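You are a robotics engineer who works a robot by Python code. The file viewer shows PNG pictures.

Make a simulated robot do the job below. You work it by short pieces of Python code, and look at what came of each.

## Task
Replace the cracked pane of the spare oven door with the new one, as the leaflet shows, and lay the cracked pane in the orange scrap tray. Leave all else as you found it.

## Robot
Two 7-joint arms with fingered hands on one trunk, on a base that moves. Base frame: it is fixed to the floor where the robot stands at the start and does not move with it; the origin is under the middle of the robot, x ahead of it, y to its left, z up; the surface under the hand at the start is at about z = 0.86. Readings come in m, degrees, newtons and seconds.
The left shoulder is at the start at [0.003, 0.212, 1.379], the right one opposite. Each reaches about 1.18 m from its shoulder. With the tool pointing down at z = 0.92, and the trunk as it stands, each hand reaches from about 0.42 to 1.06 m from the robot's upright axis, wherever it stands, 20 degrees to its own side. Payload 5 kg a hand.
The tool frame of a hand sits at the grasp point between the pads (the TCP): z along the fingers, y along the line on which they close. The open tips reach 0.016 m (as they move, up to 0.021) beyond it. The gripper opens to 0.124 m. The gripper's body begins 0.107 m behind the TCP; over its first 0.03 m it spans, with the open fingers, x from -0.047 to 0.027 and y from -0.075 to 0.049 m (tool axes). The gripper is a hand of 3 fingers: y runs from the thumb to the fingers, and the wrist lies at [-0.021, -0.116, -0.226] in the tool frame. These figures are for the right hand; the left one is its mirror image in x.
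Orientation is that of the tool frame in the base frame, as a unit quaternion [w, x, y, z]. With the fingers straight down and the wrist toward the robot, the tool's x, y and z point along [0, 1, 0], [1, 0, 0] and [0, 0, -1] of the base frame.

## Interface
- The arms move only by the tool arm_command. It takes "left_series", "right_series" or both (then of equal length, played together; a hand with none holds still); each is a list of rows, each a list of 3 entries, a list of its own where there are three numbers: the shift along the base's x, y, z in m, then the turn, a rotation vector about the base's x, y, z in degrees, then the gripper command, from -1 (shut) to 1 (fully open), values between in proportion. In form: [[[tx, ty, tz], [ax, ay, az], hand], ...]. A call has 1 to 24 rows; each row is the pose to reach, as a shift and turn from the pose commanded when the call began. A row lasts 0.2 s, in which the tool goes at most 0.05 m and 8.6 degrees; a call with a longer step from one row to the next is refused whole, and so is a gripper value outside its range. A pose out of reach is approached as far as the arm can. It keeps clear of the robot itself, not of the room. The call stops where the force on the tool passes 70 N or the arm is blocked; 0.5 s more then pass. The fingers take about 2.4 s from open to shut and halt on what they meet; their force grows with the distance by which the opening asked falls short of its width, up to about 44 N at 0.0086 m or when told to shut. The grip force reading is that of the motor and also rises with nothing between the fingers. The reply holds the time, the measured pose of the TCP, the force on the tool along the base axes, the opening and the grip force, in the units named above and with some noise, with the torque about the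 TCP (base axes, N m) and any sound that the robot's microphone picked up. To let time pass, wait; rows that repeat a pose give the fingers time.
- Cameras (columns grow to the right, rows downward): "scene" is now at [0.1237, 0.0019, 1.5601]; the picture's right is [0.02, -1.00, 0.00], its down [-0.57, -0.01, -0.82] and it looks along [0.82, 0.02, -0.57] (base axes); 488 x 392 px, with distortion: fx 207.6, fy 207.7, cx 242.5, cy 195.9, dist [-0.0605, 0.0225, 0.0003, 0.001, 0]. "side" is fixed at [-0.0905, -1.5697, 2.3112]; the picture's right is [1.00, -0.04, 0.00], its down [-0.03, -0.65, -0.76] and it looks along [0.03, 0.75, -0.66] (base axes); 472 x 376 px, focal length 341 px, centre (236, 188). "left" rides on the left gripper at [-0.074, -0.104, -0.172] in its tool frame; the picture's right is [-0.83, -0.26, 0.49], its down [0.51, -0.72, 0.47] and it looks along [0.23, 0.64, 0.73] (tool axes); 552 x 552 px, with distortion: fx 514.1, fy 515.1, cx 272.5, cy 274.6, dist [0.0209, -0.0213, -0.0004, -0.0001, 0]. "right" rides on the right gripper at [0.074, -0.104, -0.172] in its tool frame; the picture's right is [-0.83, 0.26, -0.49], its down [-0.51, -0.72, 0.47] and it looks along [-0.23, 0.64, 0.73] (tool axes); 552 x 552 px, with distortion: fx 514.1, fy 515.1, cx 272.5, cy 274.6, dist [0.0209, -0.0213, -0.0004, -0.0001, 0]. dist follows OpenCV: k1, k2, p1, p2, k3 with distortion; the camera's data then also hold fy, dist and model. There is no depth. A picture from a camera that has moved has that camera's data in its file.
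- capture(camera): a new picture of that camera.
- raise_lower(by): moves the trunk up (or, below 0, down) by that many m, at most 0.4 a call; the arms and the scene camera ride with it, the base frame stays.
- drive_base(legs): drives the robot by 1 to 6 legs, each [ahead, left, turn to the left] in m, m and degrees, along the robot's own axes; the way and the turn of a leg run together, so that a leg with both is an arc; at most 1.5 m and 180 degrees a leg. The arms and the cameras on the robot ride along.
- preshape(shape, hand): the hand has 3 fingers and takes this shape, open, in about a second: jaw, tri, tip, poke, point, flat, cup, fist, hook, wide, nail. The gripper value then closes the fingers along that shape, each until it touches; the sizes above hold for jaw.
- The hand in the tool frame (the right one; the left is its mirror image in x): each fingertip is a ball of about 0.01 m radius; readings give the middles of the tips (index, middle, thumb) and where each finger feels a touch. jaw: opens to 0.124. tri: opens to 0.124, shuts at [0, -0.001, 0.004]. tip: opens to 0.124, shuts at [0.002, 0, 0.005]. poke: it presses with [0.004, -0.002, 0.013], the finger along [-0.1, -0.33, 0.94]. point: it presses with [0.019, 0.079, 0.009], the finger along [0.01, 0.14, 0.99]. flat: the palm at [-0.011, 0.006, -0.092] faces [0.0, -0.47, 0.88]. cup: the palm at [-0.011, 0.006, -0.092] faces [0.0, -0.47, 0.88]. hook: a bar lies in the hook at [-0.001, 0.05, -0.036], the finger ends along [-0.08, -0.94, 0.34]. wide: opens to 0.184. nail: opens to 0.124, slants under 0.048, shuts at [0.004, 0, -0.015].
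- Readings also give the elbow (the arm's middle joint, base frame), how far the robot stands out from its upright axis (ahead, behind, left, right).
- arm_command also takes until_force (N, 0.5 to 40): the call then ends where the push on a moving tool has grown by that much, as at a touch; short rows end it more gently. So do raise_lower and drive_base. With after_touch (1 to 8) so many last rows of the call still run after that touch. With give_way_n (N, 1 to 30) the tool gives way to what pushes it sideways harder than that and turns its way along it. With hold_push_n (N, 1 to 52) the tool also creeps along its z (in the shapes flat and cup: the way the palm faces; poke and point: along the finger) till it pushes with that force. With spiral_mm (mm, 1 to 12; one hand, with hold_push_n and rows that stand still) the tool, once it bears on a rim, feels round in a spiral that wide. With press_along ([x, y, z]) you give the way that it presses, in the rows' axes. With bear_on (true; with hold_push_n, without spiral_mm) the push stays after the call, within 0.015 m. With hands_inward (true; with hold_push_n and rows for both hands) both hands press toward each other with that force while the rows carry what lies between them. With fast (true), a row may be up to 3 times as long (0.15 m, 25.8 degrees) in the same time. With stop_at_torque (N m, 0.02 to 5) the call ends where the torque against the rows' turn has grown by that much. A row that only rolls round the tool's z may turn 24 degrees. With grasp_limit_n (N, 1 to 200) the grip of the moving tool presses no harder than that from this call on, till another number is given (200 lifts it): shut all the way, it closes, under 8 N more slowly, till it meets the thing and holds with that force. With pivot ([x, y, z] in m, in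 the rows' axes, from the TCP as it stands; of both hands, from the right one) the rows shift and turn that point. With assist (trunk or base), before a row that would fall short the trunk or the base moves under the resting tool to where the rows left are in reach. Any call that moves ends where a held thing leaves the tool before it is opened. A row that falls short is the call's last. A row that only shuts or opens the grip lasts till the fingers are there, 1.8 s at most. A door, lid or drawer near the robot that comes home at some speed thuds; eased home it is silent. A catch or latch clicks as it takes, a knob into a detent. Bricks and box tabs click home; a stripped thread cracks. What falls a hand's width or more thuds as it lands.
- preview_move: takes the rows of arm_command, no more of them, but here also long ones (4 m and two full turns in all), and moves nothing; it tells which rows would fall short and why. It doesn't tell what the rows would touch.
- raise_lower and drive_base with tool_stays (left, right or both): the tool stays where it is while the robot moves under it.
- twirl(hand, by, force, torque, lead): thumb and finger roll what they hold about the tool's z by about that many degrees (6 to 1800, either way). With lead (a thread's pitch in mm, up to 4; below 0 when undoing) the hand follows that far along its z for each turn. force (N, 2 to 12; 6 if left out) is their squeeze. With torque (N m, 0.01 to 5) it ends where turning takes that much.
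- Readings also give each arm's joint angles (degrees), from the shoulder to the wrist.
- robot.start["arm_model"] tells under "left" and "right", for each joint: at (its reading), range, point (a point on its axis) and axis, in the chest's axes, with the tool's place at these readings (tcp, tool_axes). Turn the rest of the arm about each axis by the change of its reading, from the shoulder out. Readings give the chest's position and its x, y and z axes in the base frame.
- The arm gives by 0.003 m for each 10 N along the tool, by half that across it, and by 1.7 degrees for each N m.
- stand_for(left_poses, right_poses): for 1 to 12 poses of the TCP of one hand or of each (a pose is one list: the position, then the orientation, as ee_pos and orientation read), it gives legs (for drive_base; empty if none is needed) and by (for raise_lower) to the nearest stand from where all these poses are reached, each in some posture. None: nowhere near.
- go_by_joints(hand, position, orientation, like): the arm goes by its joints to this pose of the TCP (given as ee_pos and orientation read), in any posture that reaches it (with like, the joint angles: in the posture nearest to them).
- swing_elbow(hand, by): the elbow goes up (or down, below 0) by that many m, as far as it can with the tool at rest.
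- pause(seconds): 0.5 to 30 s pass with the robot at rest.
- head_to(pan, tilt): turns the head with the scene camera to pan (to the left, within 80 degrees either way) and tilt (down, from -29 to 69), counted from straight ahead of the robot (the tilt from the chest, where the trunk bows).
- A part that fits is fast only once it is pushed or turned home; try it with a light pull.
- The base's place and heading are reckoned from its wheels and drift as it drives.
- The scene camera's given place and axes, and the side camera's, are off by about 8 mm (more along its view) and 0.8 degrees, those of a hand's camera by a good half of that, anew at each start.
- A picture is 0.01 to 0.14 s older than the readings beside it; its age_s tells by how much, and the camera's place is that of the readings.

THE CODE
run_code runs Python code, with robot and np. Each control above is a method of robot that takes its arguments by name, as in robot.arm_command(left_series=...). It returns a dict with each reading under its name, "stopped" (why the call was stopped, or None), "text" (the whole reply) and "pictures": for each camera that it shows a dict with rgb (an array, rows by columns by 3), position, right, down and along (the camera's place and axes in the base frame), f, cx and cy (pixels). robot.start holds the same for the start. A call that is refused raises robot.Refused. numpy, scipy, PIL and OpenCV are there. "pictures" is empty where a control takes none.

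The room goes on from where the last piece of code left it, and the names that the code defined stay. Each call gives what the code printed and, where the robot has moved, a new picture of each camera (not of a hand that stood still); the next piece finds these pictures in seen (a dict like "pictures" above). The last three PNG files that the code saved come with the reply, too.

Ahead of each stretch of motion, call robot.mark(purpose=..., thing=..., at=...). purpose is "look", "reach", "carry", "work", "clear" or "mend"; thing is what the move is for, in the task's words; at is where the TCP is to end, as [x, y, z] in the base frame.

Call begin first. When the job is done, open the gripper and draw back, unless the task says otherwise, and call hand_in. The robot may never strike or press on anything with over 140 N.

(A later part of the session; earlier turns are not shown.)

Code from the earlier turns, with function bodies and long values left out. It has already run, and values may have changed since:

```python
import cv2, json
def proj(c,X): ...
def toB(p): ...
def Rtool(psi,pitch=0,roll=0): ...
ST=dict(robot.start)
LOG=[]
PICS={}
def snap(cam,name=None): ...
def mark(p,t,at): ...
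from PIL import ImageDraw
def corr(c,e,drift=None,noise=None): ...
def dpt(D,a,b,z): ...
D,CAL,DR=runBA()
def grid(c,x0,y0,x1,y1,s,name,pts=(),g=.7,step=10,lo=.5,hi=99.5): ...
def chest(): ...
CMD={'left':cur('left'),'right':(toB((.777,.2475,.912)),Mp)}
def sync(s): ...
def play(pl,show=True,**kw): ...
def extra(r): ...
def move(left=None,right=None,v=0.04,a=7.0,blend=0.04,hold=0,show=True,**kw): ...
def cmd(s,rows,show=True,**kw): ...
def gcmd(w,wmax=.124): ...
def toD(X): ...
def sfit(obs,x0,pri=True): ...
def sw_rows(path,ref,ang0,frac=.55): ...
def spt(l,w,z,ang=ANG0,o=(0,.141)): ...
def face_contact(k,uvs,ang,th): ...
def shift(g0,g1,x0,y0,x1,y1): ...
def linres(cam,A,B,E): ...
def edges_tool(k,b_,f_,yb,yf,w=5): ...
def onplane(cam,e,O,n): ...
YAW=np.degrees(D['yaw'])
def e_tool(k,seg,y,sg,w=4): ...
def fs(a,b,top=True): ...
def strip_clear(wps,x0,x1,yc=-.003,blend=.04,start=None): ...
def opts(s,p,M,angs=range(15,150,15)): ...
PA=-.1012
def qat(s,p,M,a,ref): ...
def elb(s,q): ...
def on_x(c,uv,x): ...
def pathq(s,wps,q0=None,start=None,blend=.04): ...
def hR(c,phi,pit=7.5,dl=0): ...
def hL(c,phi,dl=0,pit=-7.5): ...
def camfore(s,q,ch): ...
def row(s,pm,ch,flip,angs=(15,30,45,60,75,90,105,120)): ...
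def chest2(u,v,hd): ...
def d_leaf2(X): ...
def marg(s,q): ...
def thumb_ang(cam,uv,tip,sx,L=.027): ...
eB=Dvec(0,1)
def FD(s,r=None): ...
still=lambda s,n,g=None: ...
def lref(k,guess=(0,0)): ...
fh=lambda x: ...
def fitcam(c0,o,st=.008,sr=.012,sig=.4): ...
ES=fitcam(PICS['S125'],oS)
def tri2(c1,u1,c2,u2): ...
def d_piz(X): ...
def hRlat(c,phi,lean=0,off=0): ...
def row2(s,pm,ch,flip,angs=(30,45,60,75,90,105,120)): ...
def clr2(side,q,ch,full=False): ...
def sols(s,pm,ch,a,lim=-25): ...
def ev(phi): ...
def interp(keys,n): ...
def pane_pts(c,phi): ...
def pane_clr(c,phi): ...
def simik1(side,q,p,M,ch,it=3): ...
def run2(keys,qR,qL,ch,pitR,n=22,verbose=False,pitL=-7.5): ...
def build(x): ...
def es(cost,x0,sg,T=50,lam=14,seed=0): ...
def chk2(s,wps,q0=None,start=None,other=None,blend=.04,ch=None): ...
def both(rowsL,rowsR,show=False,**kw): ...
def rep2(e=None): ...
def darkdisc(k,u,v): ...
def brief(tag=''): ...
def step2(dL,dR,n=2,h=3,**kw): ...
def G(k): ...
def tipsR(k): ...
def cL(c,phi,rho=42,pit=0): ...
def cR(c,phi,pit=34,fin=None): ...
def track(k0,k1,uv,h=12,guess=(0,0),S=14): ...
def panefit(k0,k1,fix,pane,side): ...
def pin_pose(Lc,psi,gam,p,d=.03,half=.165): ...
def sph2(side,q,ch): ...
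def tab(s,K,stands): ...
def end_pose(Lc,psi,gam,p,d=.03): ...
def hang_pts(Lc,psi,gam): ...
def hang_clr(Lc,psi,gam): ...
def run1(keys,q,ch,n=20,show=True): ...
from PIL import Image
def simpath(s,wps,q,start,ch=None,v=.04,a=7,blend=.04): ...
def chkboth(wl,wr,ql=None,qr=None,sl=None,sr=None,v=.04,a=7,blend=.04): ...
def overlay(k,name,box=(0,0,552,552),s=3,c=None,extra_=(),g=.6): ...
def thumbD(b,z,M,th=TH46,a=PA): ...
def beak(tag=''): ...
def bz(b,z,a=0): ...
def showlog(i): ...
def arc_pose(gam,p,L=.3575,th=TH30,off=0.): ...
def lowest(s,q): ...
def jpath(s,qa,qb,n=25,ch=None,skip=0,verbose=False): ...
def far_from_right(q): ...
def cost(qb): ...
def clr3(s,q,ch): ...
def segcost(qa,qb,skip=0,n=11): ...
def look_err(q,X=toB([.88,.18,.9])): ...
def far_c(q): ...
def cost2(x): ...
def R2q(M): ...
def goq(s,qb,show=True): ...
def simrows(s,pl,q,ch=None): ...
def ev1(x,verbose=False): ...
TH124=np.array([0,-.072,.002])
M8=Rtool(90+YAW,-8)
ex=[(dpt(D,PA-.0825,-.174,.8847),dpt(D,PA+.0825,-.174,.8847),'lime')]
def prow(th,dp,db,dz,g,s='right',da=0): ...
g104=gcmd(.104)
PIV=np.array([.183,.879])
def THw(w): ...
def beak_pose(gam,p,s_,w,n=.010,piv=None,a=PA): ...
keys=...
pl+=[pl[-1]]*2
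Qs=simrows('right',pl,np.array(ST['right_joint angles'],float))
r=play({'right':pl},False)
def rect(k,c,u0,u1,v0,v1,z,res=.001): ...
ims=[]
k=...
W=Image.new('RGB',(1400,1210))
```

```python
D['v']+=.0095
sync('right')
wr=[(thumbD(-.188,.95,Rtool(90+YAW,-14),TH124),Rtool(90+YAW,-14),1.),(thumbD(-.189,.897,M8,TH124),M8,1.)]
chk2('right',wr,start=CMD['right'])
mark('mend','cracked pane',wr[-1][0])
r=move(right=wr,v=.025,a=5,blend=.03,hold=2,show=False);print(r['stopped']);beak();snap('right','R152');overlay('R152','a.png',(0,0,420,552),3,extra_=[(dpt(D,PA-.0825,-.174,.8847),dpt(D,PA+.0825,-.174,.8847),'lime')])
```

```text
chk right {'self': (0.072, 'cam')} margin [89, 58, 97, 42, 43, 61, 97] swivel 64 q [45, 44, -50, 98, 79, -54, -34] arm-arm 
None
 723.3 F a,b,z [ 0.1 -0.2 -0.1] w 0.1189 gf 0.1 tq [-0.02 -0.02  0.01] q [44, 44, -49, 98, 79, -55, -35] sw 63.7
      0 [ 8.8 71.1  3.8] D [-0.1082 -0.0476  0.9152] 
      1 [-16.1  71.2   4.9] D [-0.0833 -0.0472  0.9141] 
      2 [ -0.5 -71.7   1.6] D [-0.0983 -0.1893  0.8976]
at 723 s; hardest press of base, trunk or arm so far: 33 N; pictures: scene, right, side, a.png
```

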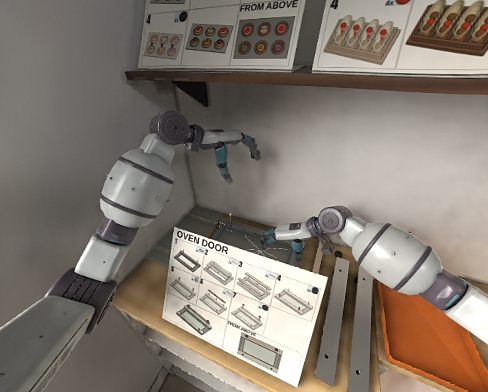

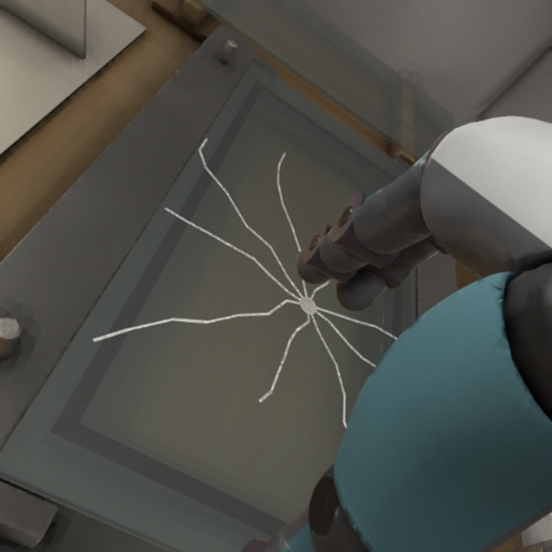

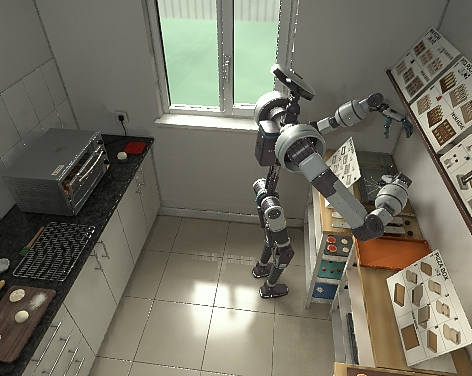

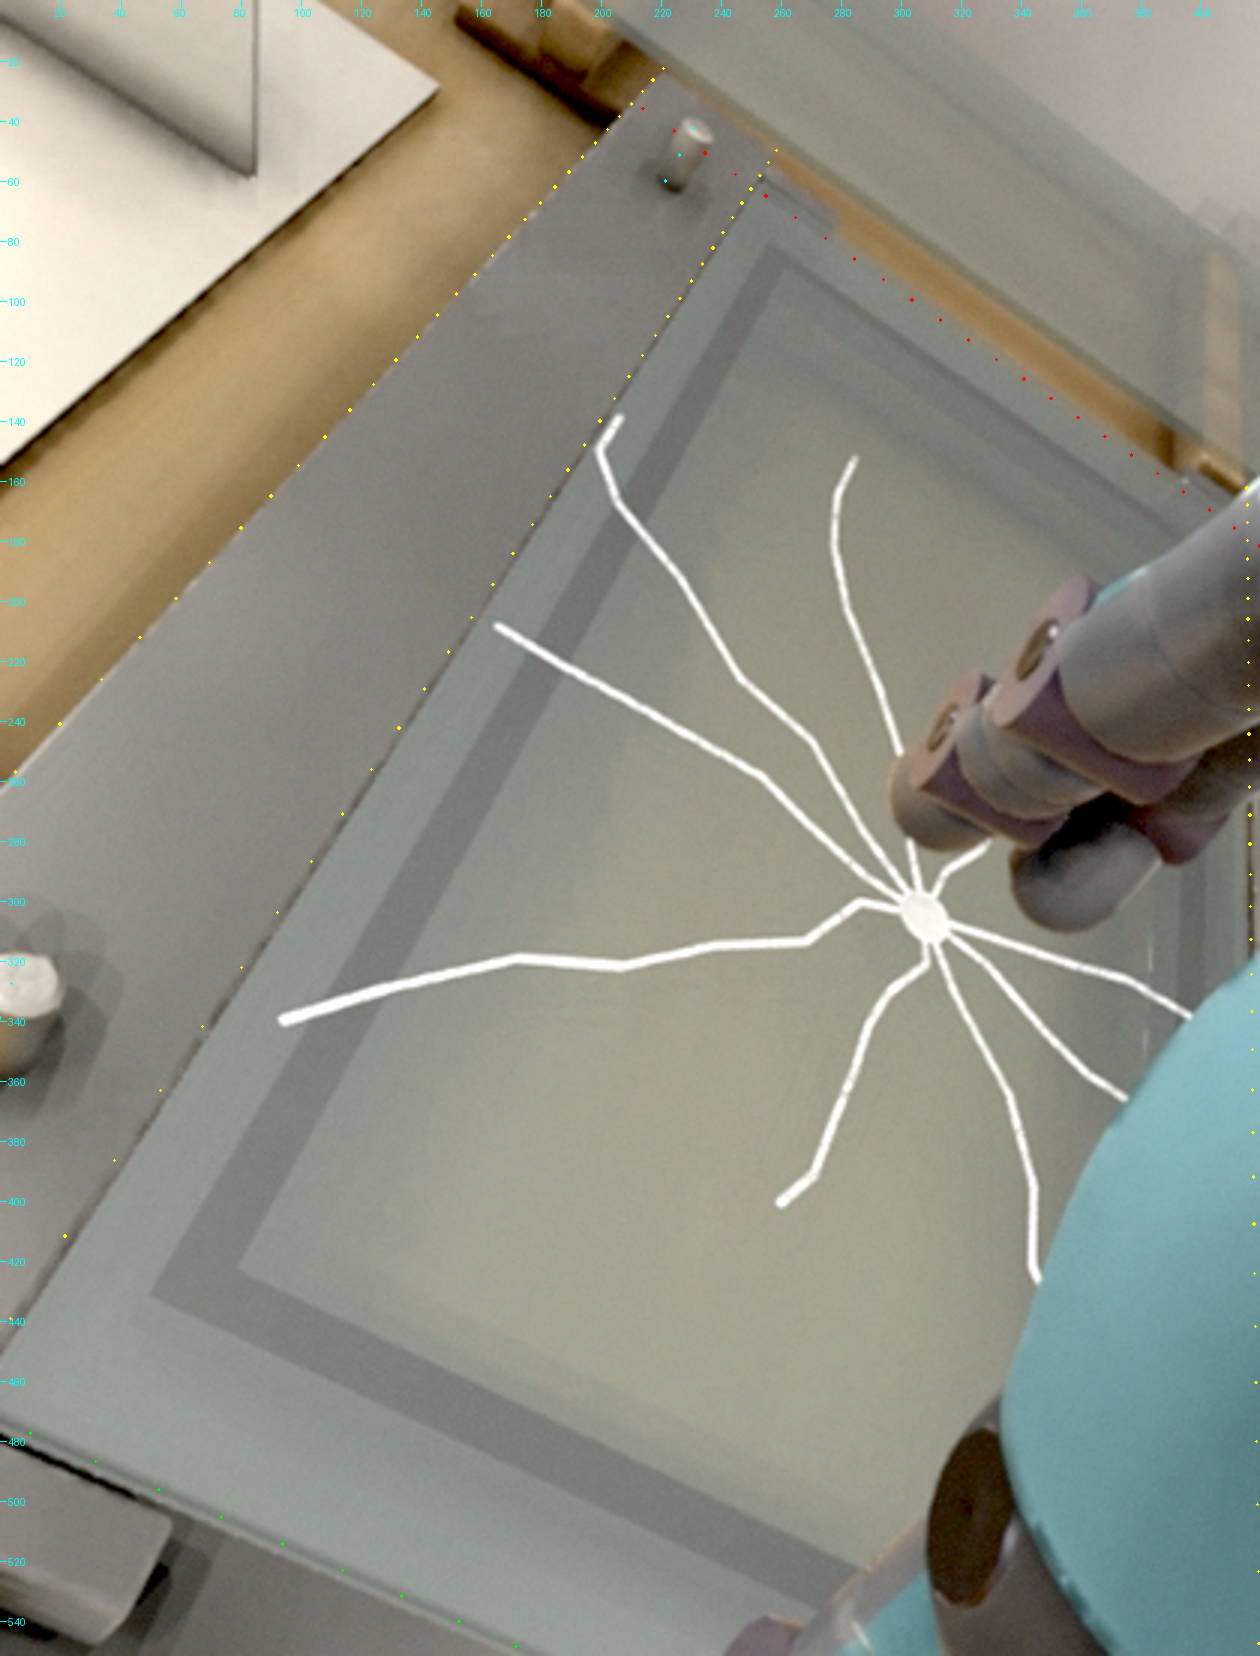

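```python
th=np.array([0,-.069,.002])
rows=[prow(th,dp,b/1000,z/1000,g,da=-.002*min(1,-z/12)) for dp,b,z,g in((0,.5,-5,1),(0,2,-10,1),(0,4,-14,1),(0,5.5,-16.5,1),(0,8,-18,1),(.5,11,-18.5,1),(1.5,10.5,-18,gcmd(.114)),(2,10,-17.7,g104))];rows+=[rows[-1]]*4
r=cmd('right',rows,show=False);print(r['stopped'],[k for k in r if 'leant' in k]);beak();snap('right','R153')
```

```text
None []
 725.8 F a,b,z [ 0.3 -5.4  3.2] w 0.1215 gf 4.8 tq [-0.31 -0.02  0.  ] q [43, 42, -49, 96, 79, -53, -36] sw 62.9
      0 [ 9.6 67.2  5.2] D [-0.1085 -0.0427  0.8999] 
      1 [-16.4  68.7   4.3] D [-0.0825 -0.0413  0.901 ] 
      2 [ -0.5 -73.4   2.2] D [-0.0978 -0.1819  0.88  ] touch a,b,z [-0.7  4.1 -1.5]
at 726 s; hardest press of base, trunk or arm so far: 33 N; pictures: scene, right, side
```

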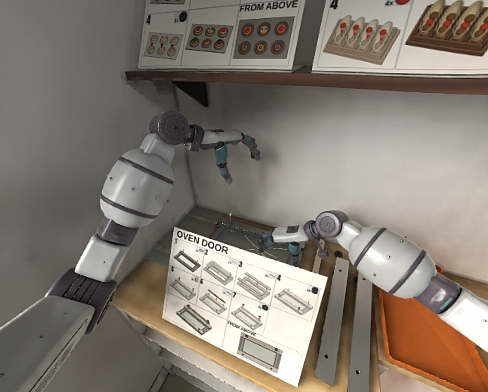

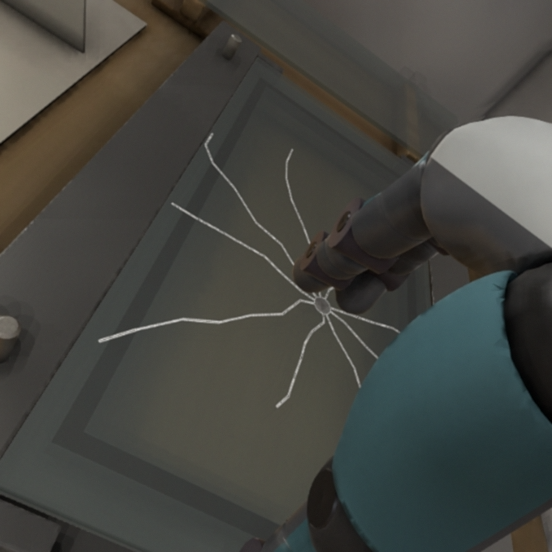

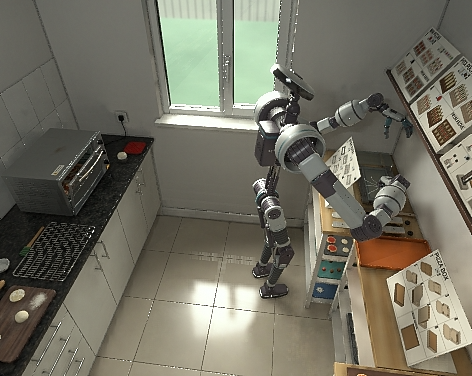

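```python
r=cmd('right',still('right',6),show=False);print(r['stopped'],[k for k in r if 'leant' in k]);beak();snap('right','R153')
```

```text
None []
 729.1 F a,b,z [ 0.1 -5.7  3.4] w 0.1215 gf 5.3 tq [-0.29 -0.01  0.  ] q [43, 42, -49, 96, 79, -53, -36] sw 62.9
      0 [ 9.6 67.2  5.2] D [-0.1085 -0.0427  0.8999] 
      1 [-16.4  68.7   4.3] D [-0.0825 -0.0413  0.901 ] 
      2 [ -0.5 -73.4   2.2] D [-0.0978 -0.1819  0.88  ] touch a,b,z [-0.1  4.6 -1.4]
at 729 s; hardest press of base, trunk or arm so far: 33 N; pictures: scene, side
```

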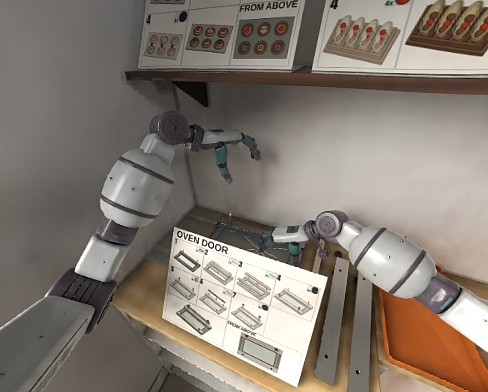

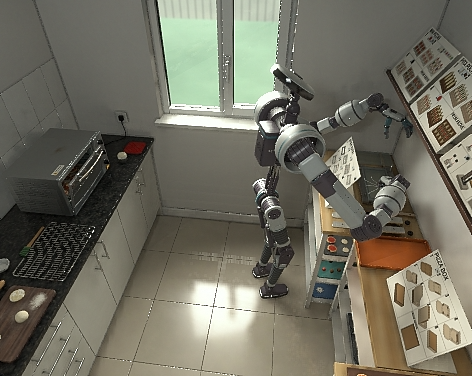

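```python
g100=gcmd(.100)
r=cmd('right',still('right',4,g100),show=False);print(r['stopped'],[k for k in r if 'leant' in k]);beak();snap('right','R154');print(r['text'][-700:])
```

```text
None []
 736.9 F a,b,z [-0.  -5.4  3.3] w 0.1215 gf 4.9 tq [-0.29  0.01  0.  ] q [43, 42, -49, 96, 79, -53, -36] sw 62.9
      0 [ 9.6 67.2  5.2] D [-0.1085 -0.0427  0.8999] 
      1 [-16.4  68.7   4.3] D [-0.0825 -0.0413  0.901 ] 
      2 [ -0.5 -73.4   2.2] D [-0.0978 -0.1819  0.88  ] touch a,b,z [-0.2  4.4 -1.5]
e: 4.9
right_shape: jaw
right_fingertips: [[0.0096, 0.0672, 0.0052], [-0.0164, 0.0687, 0.0043], [-0.0005, -0.0734, 0.0022]]
right_touch: [-, -, [-0.0003, -0.0693, 0.0044]]
right_joint angles: [43.3, 42.5, -49.1, 96.3, 79.3, -52.9, -36.1]
right_elbow: [0.5784, -0.4789, 1.0975]
right joints allow a turn about the tool's z of: [170.0, -160.0]
trunk travel left (down, up): [-0.565, -0.001]
robot x, y, heading: [0.2297, -0.0214, 12.0]
stands out: [0.805, 0.26, 0.458, 0.613]
chest position: [0.217, -0.0291, 1.3817]
chest axes: [[0.9721, 0.2062, -0.1116], [-0.2075, 0.9782, 0.0004], [0.1092, 0.0228, 0.9938]]
head pan, tilt: [1.1, 34.8]
hardest press of base, trunk or arm so far: 33 N
stops so far: 5
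at 737 s; hardest press of base, trunk or arm so far: 33 N; pictures: scene, side
```

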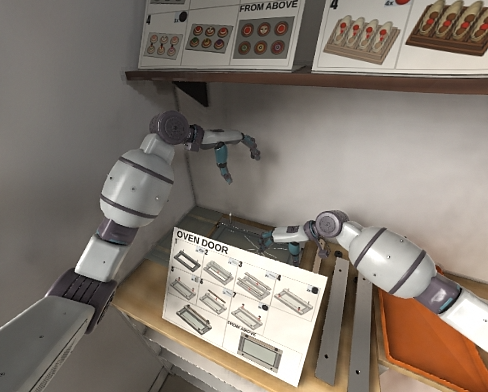

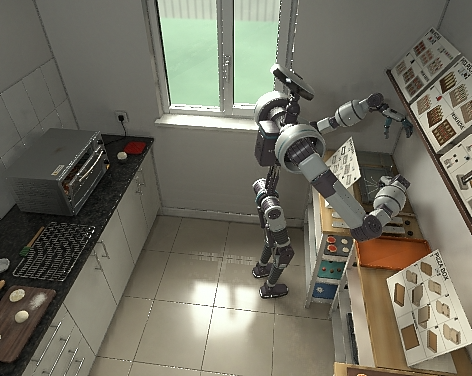

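```python
rows=[[bz(b/1000,z/1000),[0,0,0],g] for b,z,g in((-5,3,1),(-12,7,1),(-16,7,1),(-16,7,g104))]
r=cmd('right',rows,show=False);beak()
if abs(ST['right_grip_width']-.104)<.004:
    rows=[[bz(b/1000,z/1000),[0,0,0],g104] for b,z in((2.5,-3),(4.5,-6),(8,-6.5),(11.5,-6.5),(14,-6.5))];rows+=[rows[-1]]*3
    r=cmd('right',rows,show=False);print(r['stopped'],[k for k in r if 'leant' in k]);beak();snap('right','R155')
```

```text
741.0 F a,b,z [0.1 0.  0. ] w 0.1047 gf 0.1 tq [-0.03  0.03 -0.02] q [42, 44, -48, 97, 81, -53, -37] sw 63.8
      0 [ 9.3 62.6  4.9] D [-0.1093 -0.0603  0.9052] 
      1 [-15.9  61.7   4.6] D [-0.0841 -0.0611  0.9053] 
      2 [ -0.2 -63.7   3.3] D [-0.0994 -0.185   0.8853] 
None []
 743.0 F a,b,z [ -0.3 -10.2   3.5] w 0.1046 gf 0.0 tq [-0.47 -0.02  0.  ] q [43, 43, -49, 96, 79, -53, -36] sw 63.0
      0 [ 9.3 62.6  4.9] D [-0.1099 -0.0526  0.9022] 
      1 [-15.9  61.7   4.6] D [-0.0847 -0.0535  0.9024] 
      2 [ -0.3 -68.2   2.7] D [-0.1    -0.1821  0.8834] touch a,b,z [-2.3  4.3 -1.1]
at 743 s; hardest press of base, trunk or arm so far: 33 N; pictures: scene, right, side
```

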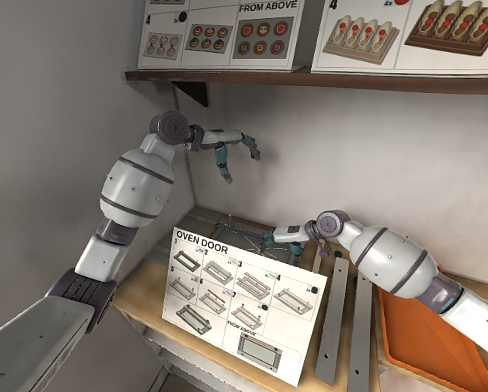

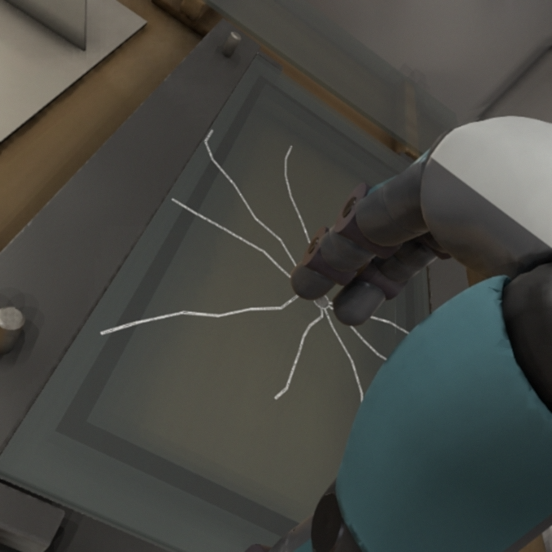

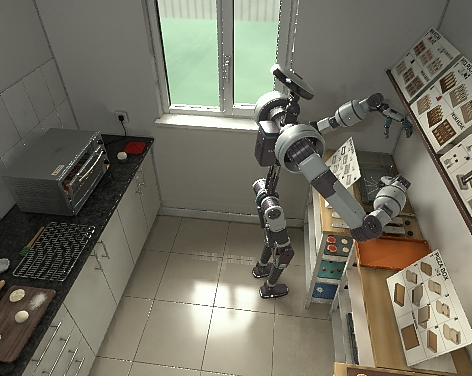

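```python
th=np.array([0,-.068,.003])
rows=[prow(th,dp,db/1000,dz/1000,g104) for dp,dz,db in zip((2,6,11,16,21,26,31,36,40,43,45),(1,3.5,6.5,9.5,13,16.5,20,24,28,31,33),(.7,1.2,1.6,2,2.4,2.8,3.3,3.9,4.5,5.2,6))];rows+=[rows[-1]]*2
mark('work','cracked pane',CMD['right'][0]+rows[-1][0])
r=cmd('right',rows,show=False);print(r['stopped'],[(k,r[k]) for k in r if 'leant' in k or 'sound' in k or 'heard' in k]);beak();snap('right','R156');overlay('R156','a.png',(0,200,420,552),4,extra_=[]);snap('scene','S156')
def strip3(keys,name='b.png'):
    W=Image.new('RGB',(1400,403*len(keys)))
    for i,k in enumerate(keys):
        a=rect(k,corr(PICS[k],ES),.86,1.06,-.08,.62,.885,.0005).astype(float);a=(np.clip(a/150,0,1)**.7*255).astype(np.uint8);im=Image.fromarray(a);d=ImageDraw.Draw(im)
        for v in np.arange(-.05,.62,.05): x=(.62-v)/.0005;d.line([x,0,x,400],fill='cyan');d.text((x+2,2),'%.2f'%v,fill='yellow')
        W.paste(im,(0,i*403))
    W.save(name)
strip3(['S151','S156'])
```

```text
None []
 746.0 F a,b,z [ 0.1 -0.7 -0.4] w 0.1041 gf 0.0 tq [-0.01 -0.02  0.02] q [20, 36, -18, 93, 126, -50, -86] sw 46.4
      0 [ 9.3 62.6  4.9] D [-0.11   -0.0954  1.0194] 
      1 [-15.9  61.7   4.6] D [-0.0848 -0.0961  1.0188] 
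      2 [ -0.1 -61.9   3.5] D [-0.1005 -0.1682  0.9184]
at 746 s; hardest press of base, trunk or arm so far: 33 N; pictures: scene, right, side, a.png, b.png
```

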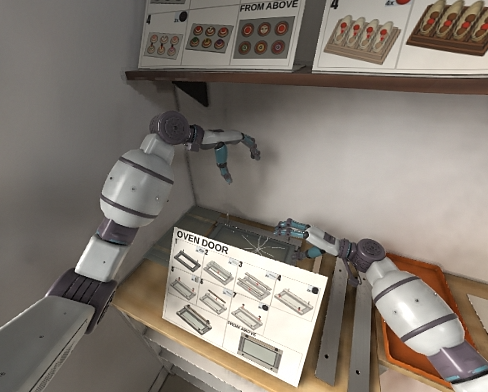

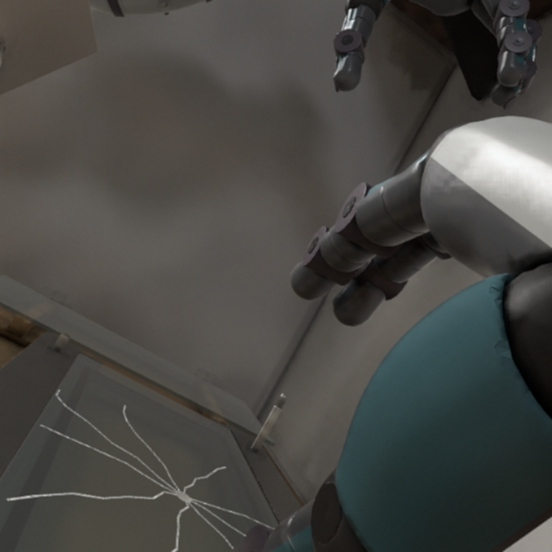

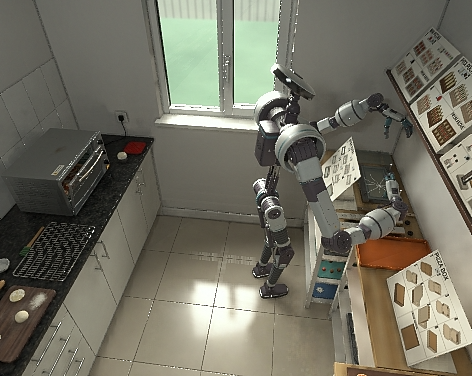

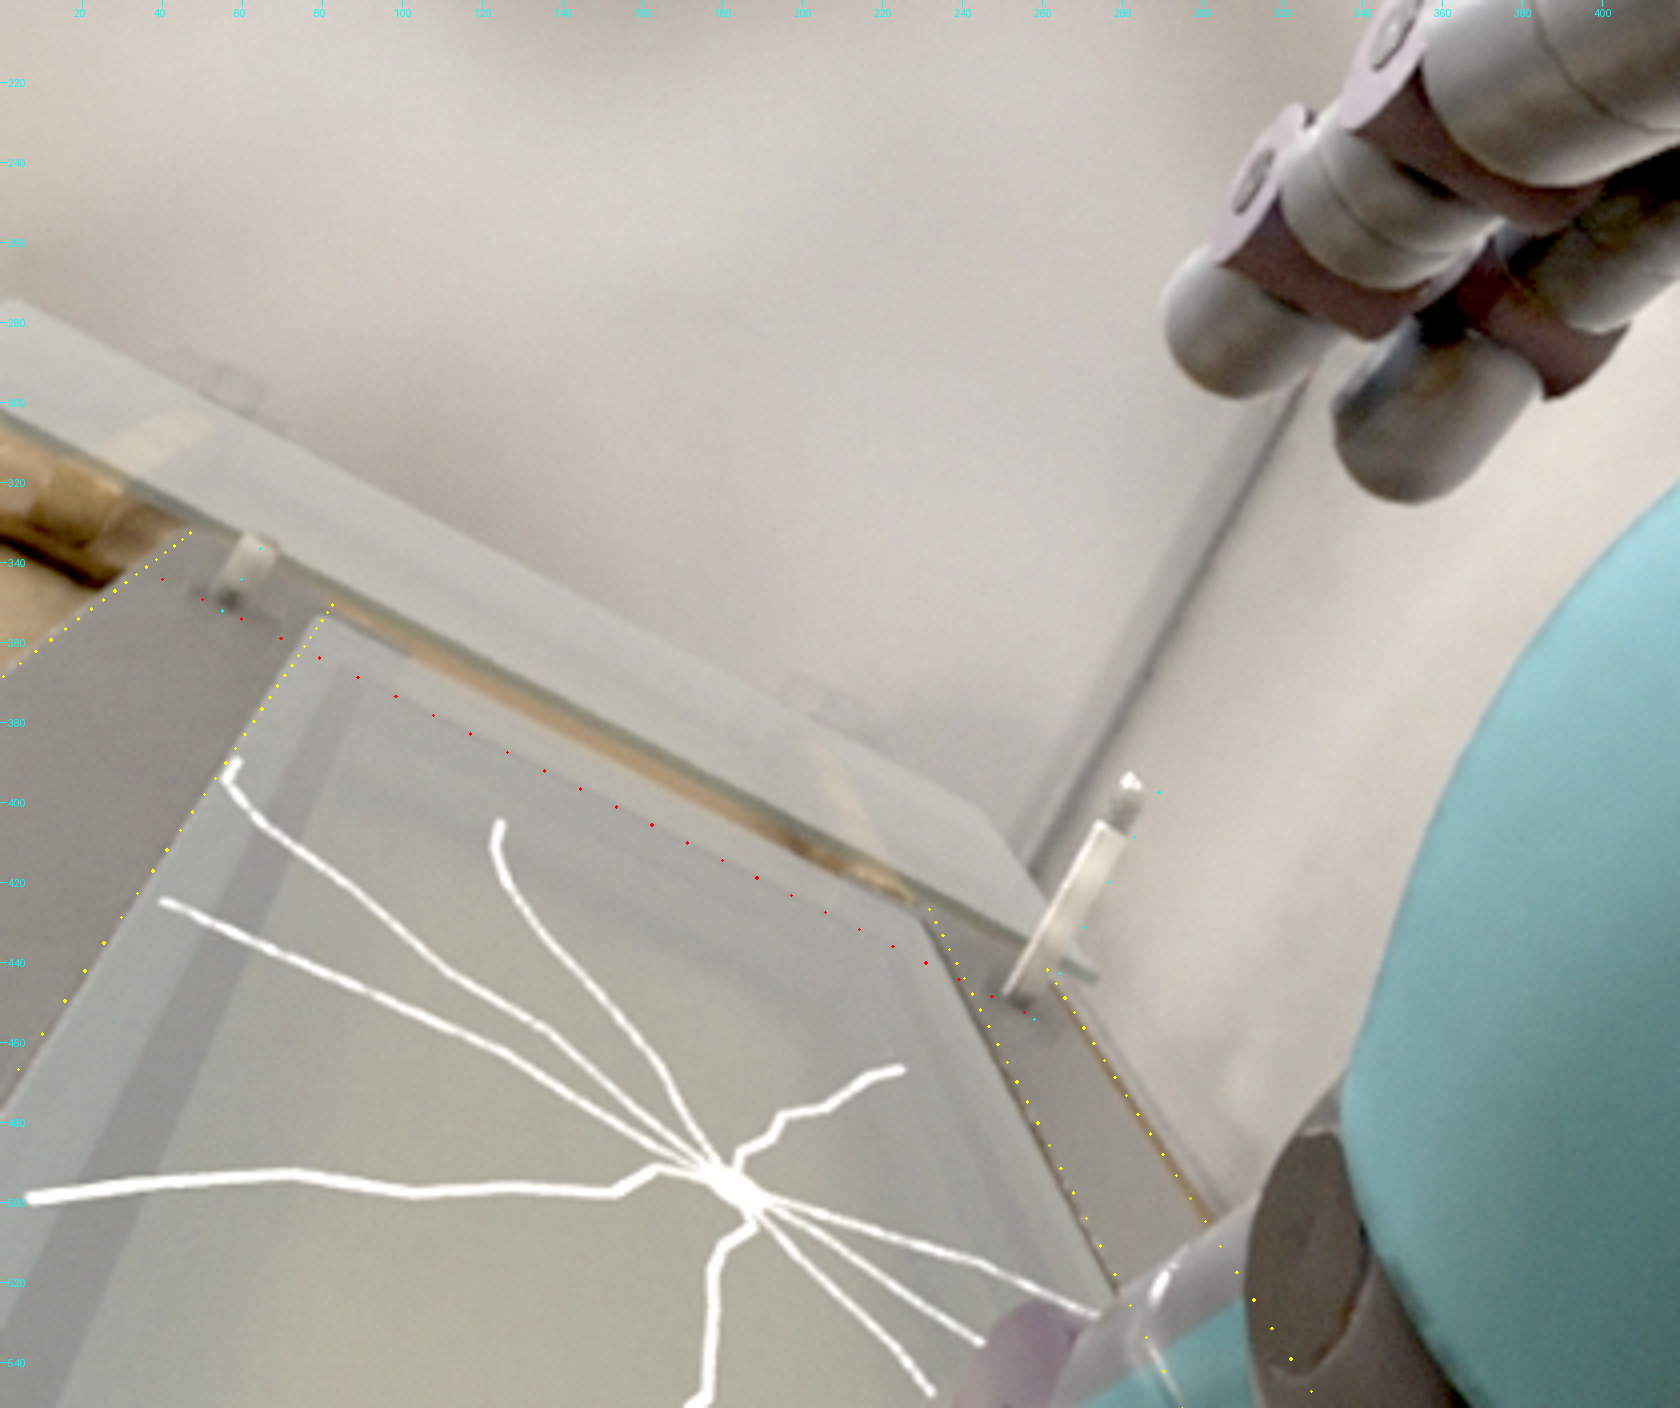

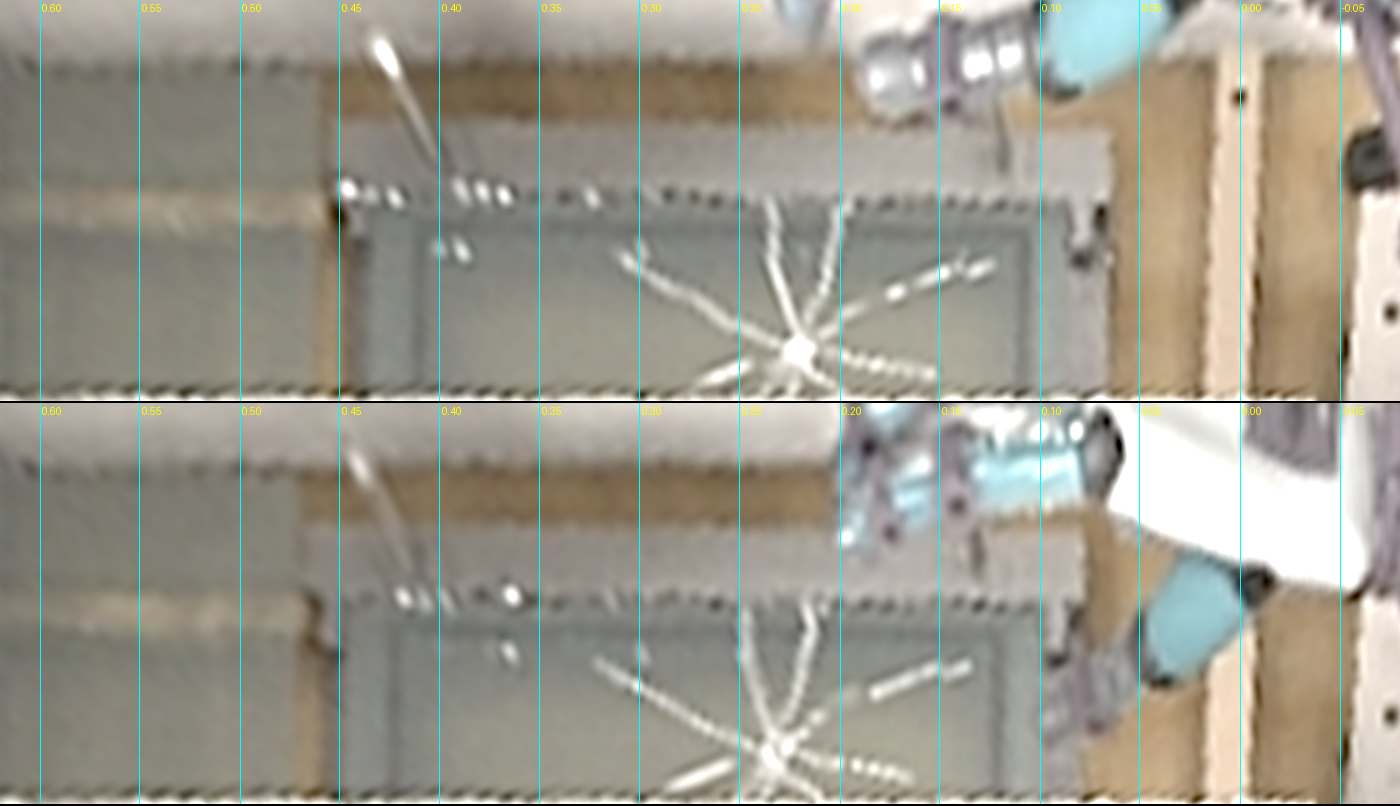

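```python
D['v']+=.013
sync('right');M10=Rtool(90+YAW,-10);TH104=np.array([0,-.0632,.0033])
wr=[(thumbD(-.192,.915,Rtool(90+YAW,-16),TH104),Rtool(90+YAW,-16),g104),(thumbD(-.189,.897,M10,TH104),M10,g104)]
mark('mend','cracked pane',wr[-1][0])
r=move(right=wr,v=.02,a=6,blend=.01,hold=2,show=False);print(r['stopped']);beak();snap('right','R157');overlay('R157','a.png',(0,0,552,552),3,extra_=[(dpt(D,PA-.0825,-.174,.8847),dpt(D,PA+.0825,-.174,.8847),'lime')]);overlay('R156','b.png',(0,260,320,470),5)
```

```text
None
 748.4 F a,b,z [ 0.   0.2 -0.2] w 0.1039 gf 0.1 tq [-0.02 -0.01 -0.01] q [45, 44, -51, 98, 81, -51, -35] sw 65.1
      0 [ 9.3 62.6  4.9] D [-0.1101 -0.0625  0.9166] 
      1 [-15.9  61.7   4.6] D [-0.0849 -0.0633  0.9169] 
      2 [ -0.7 -62.5   3.6] D [-0.0994 -0.1857  0.8956]
at 748 s; hardest press of base, trunk or arm so far: 33 N; pictures: scene, right, side, a.png, b.png
```

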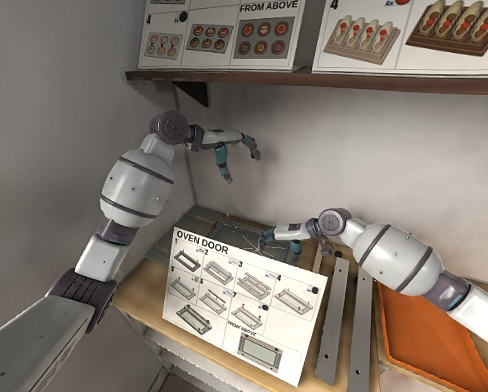

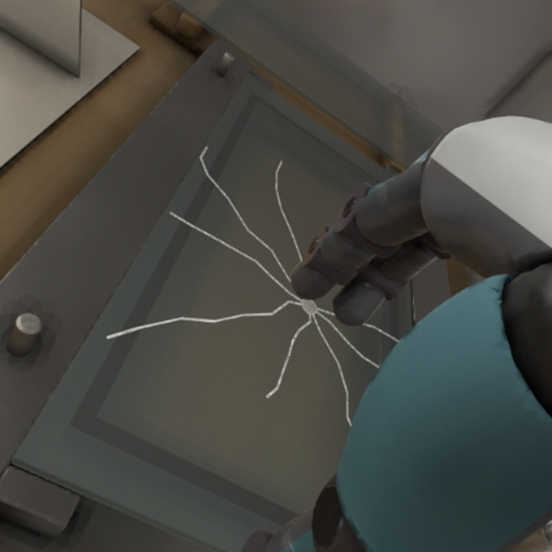

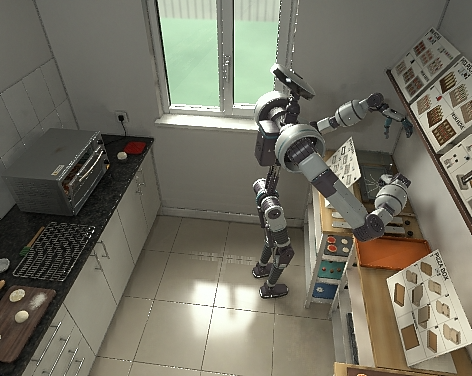

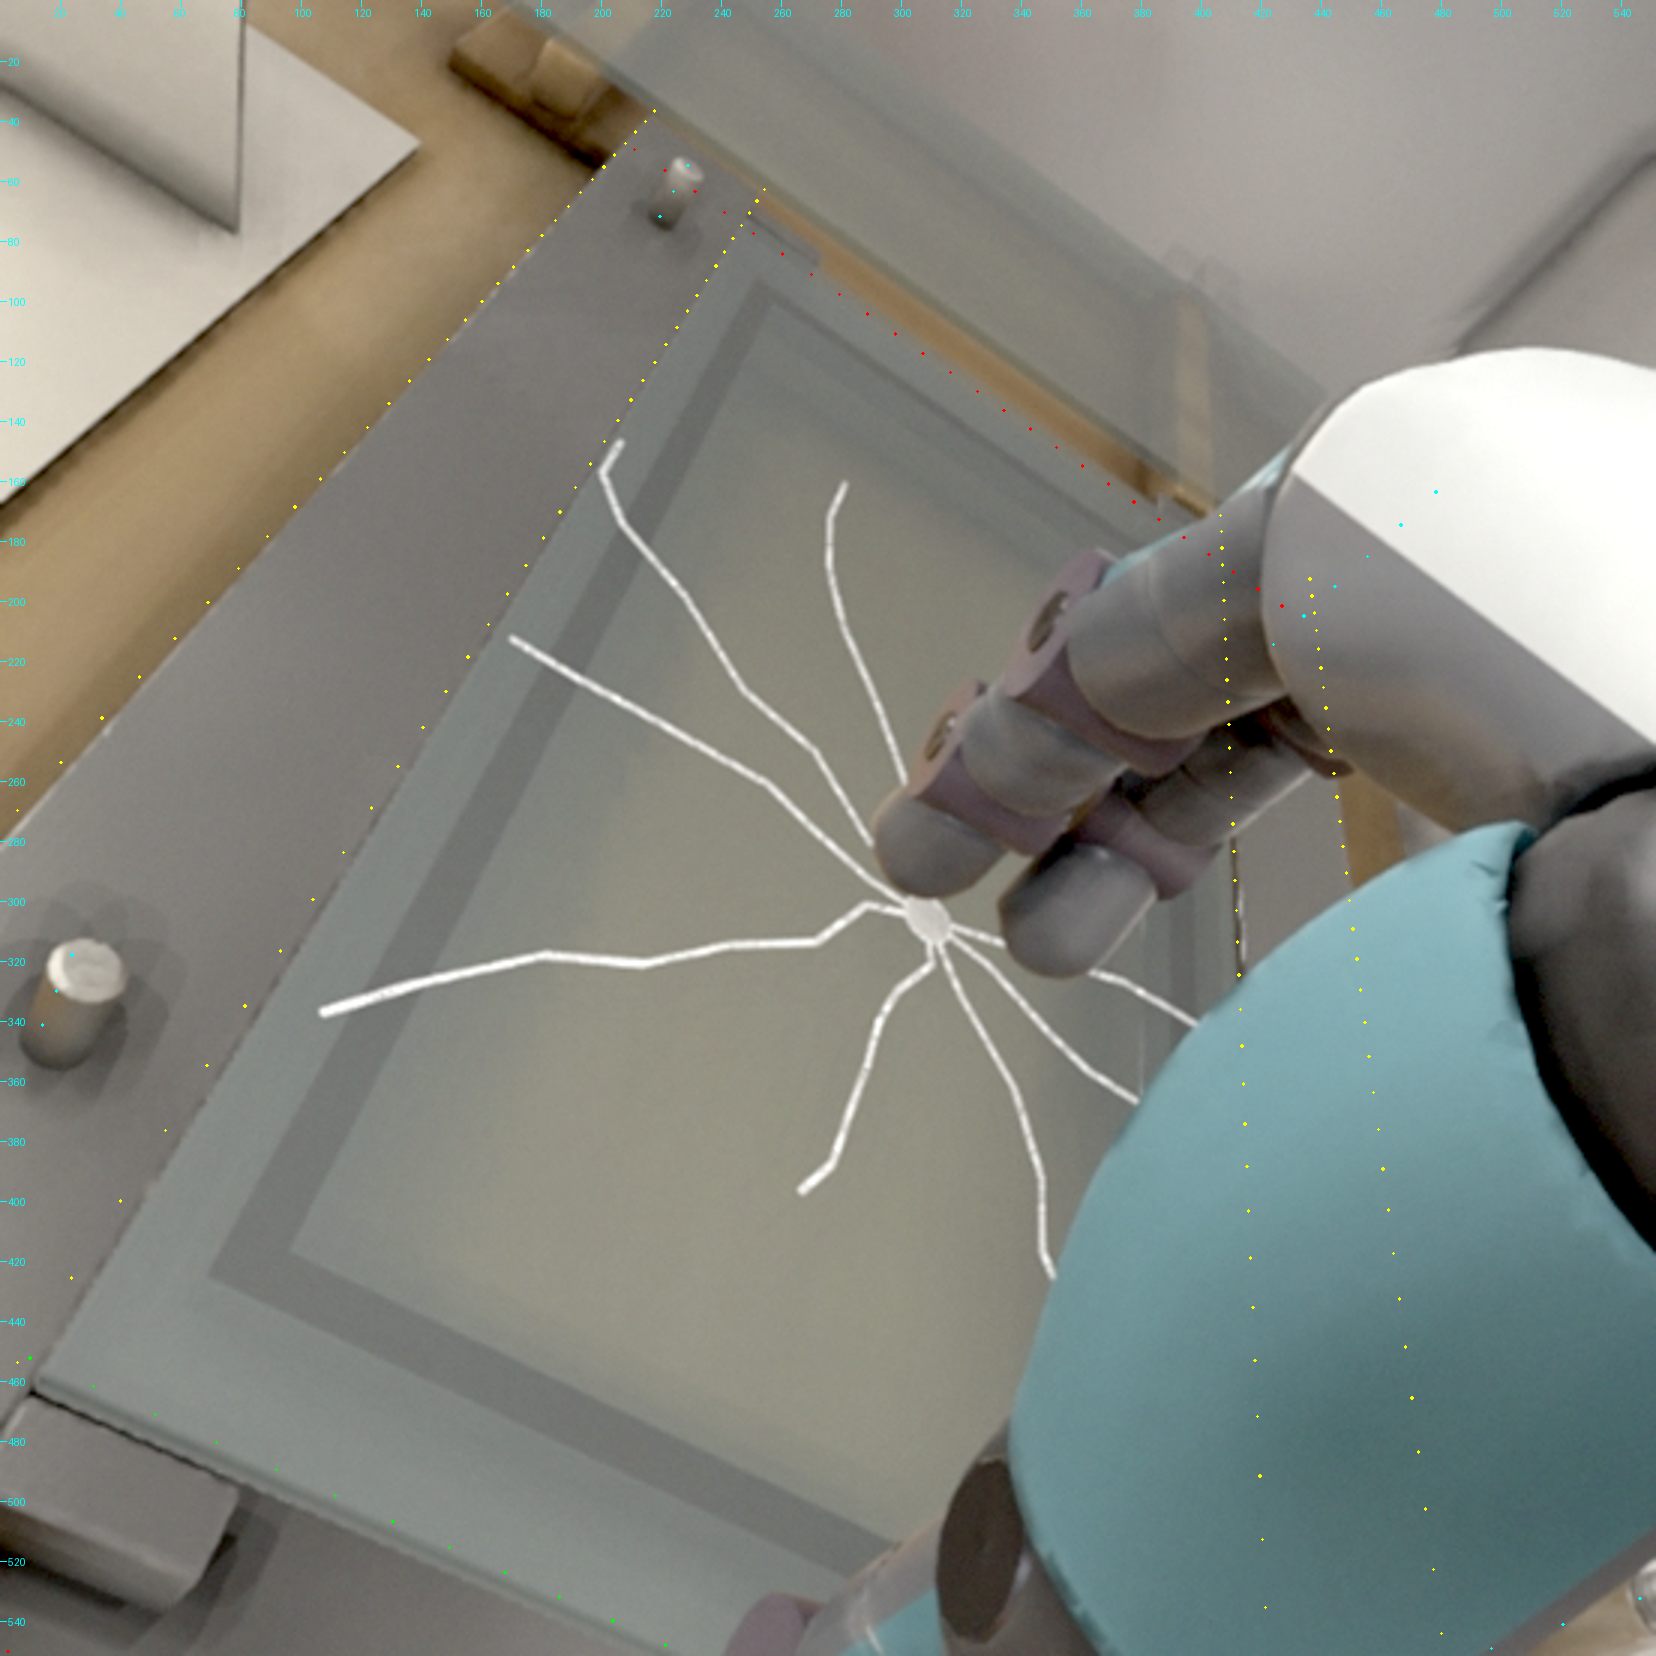

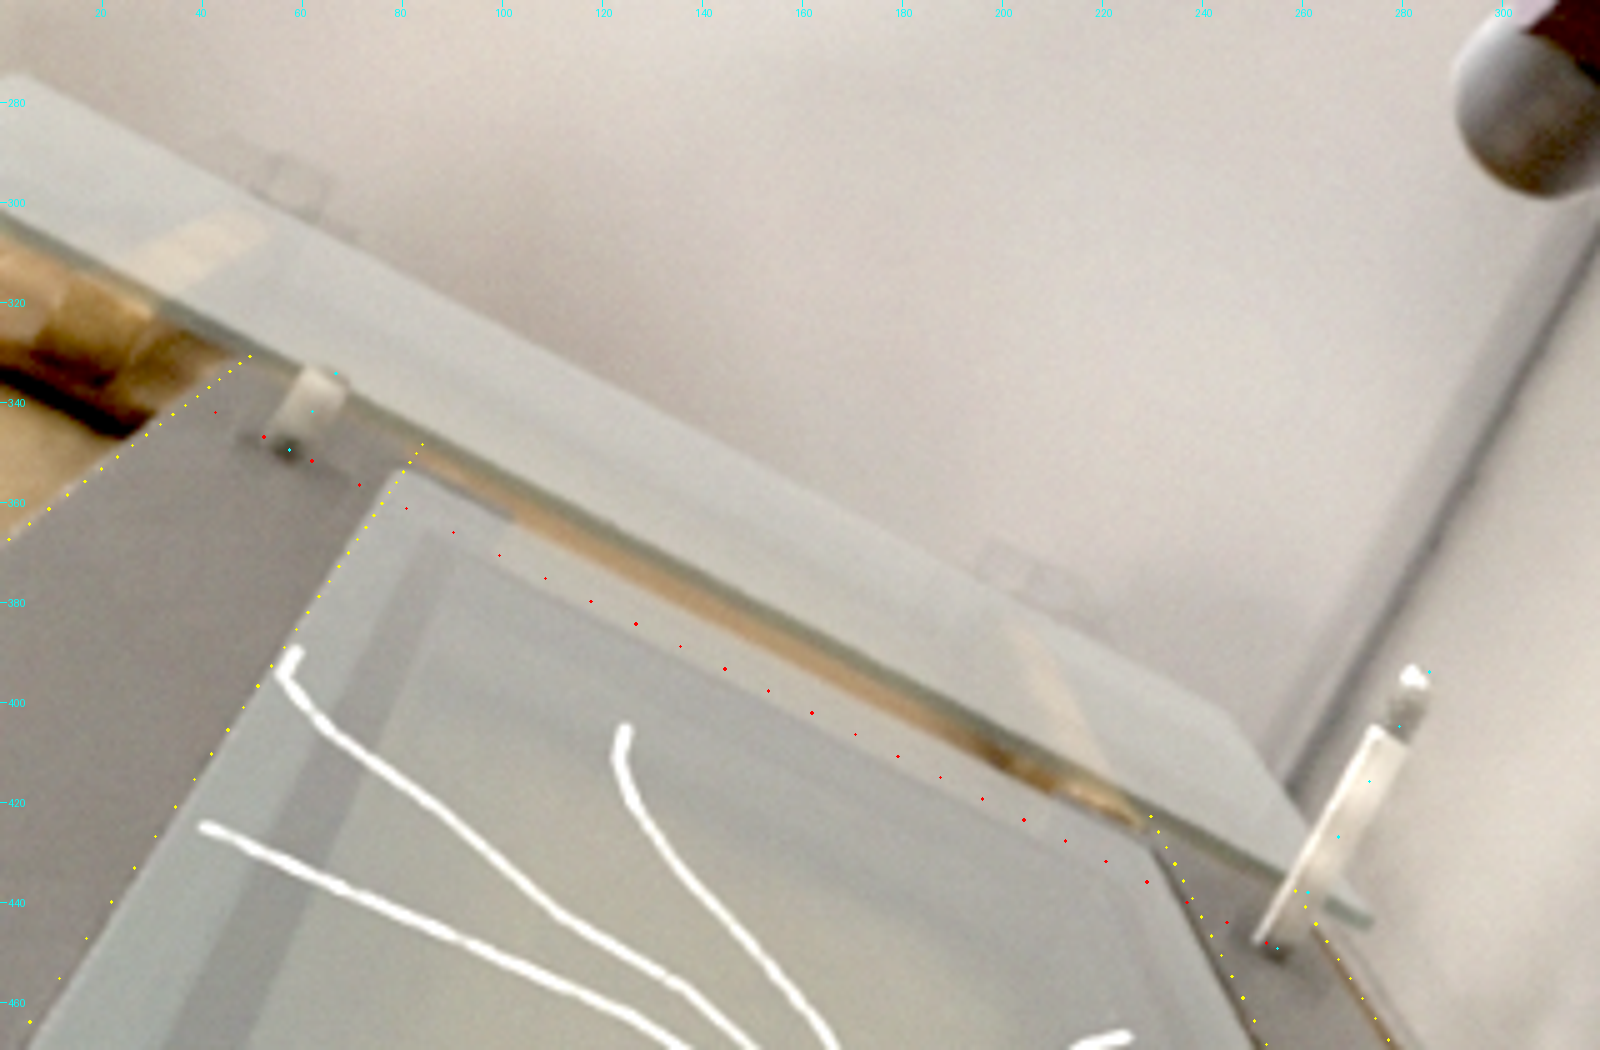

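```python
rows=[[bz(b/1000,z/1000),[0,0,0],g104] for b,z in((-2,-4),(-2.5,-9),(-1,-13),(2,-15.5),(6,-16),(10,-16),(12,-16))];rows+=[rows[-1]]*2
r=cmd('right',rows,show=False);print(r['stopped'],[k for k in r if 'leant' in k]);beak();snap('right','R158')
```

```text
None []
 750.6 F a,b,z [ 0.1 -7.4  5.6] w 0.105 gf 0.2 tq [-0.55  0.    0.01] q [45, 43, -52, 96, 79, -52, -35] sw 64.5
      0 [ 9.3 62.6  4.9] D [-0.1104 -0.0542  0.9022] 
      1 [-15.9  61.7   4.6] D [-0.0852 -0.055   0.9026] 
      2 [  0.4 -66.8   3.6] D [-0.1009 -0.182   0.8825] touch a,b,z [-1.2  1.6 -3.5]
at 751 s; hardest press of base, trunk or arm so far: 33 N; pictures: scene, right, side
```

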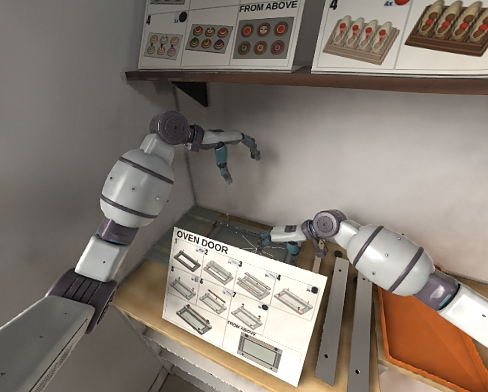

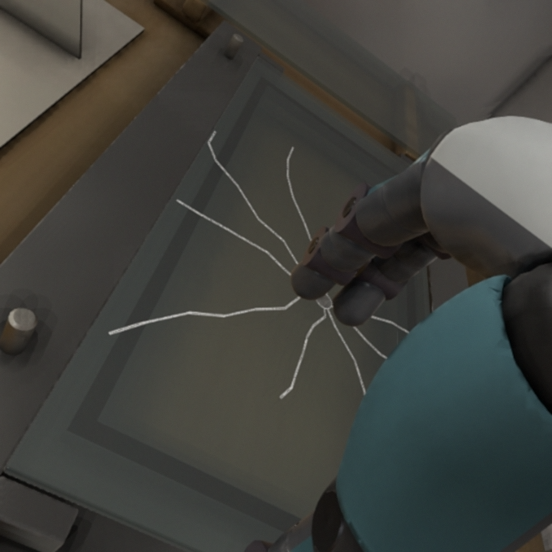

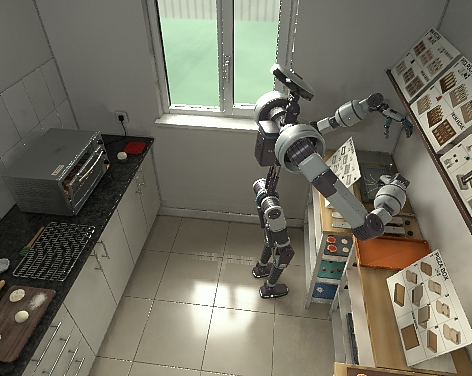

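```python
Mk=CMD['right'][1].copy()
r=cmd('right',still('right',3),show=False,hold_push_n=10,press_along=[float(x) for x in eB]);print(r['stopped']);extra(r);beak()
```

```text
None
  extra {'left_mean force': [-0.25, -0.02, 0.2], 'right_mean force': [-2.05, -11.25, 5.63], 'right_touch': [None, None, [0.0017, -0.0625, 0.0065]], 'hardest press of base, trunk or arm so far': '33 N'}
 751.7 F a,b,z [  0.2 -11.4   5.6] w 0.1054 gf 0.0 tq [-0.62  0.06 -0.07] q [45, 43, -52, 96, 79, -52, -35] sw 64.5
      0 [ 9.3 62.6  4.9] D [-0.1096 -0.0552  0.9023] 
      1 [-15.9  61.7   4.6] D [-0.0844 -0.0561  0.9025] 
      2 [  0.1 -65.1   3.1] D [-0.1001 -0.1816  0.8838] touch a,b,z [-1.6  3.1 -3. ]
at 752 s; hardest press of base, trunk or arm so far: 33 N; pictures: scene, side
```

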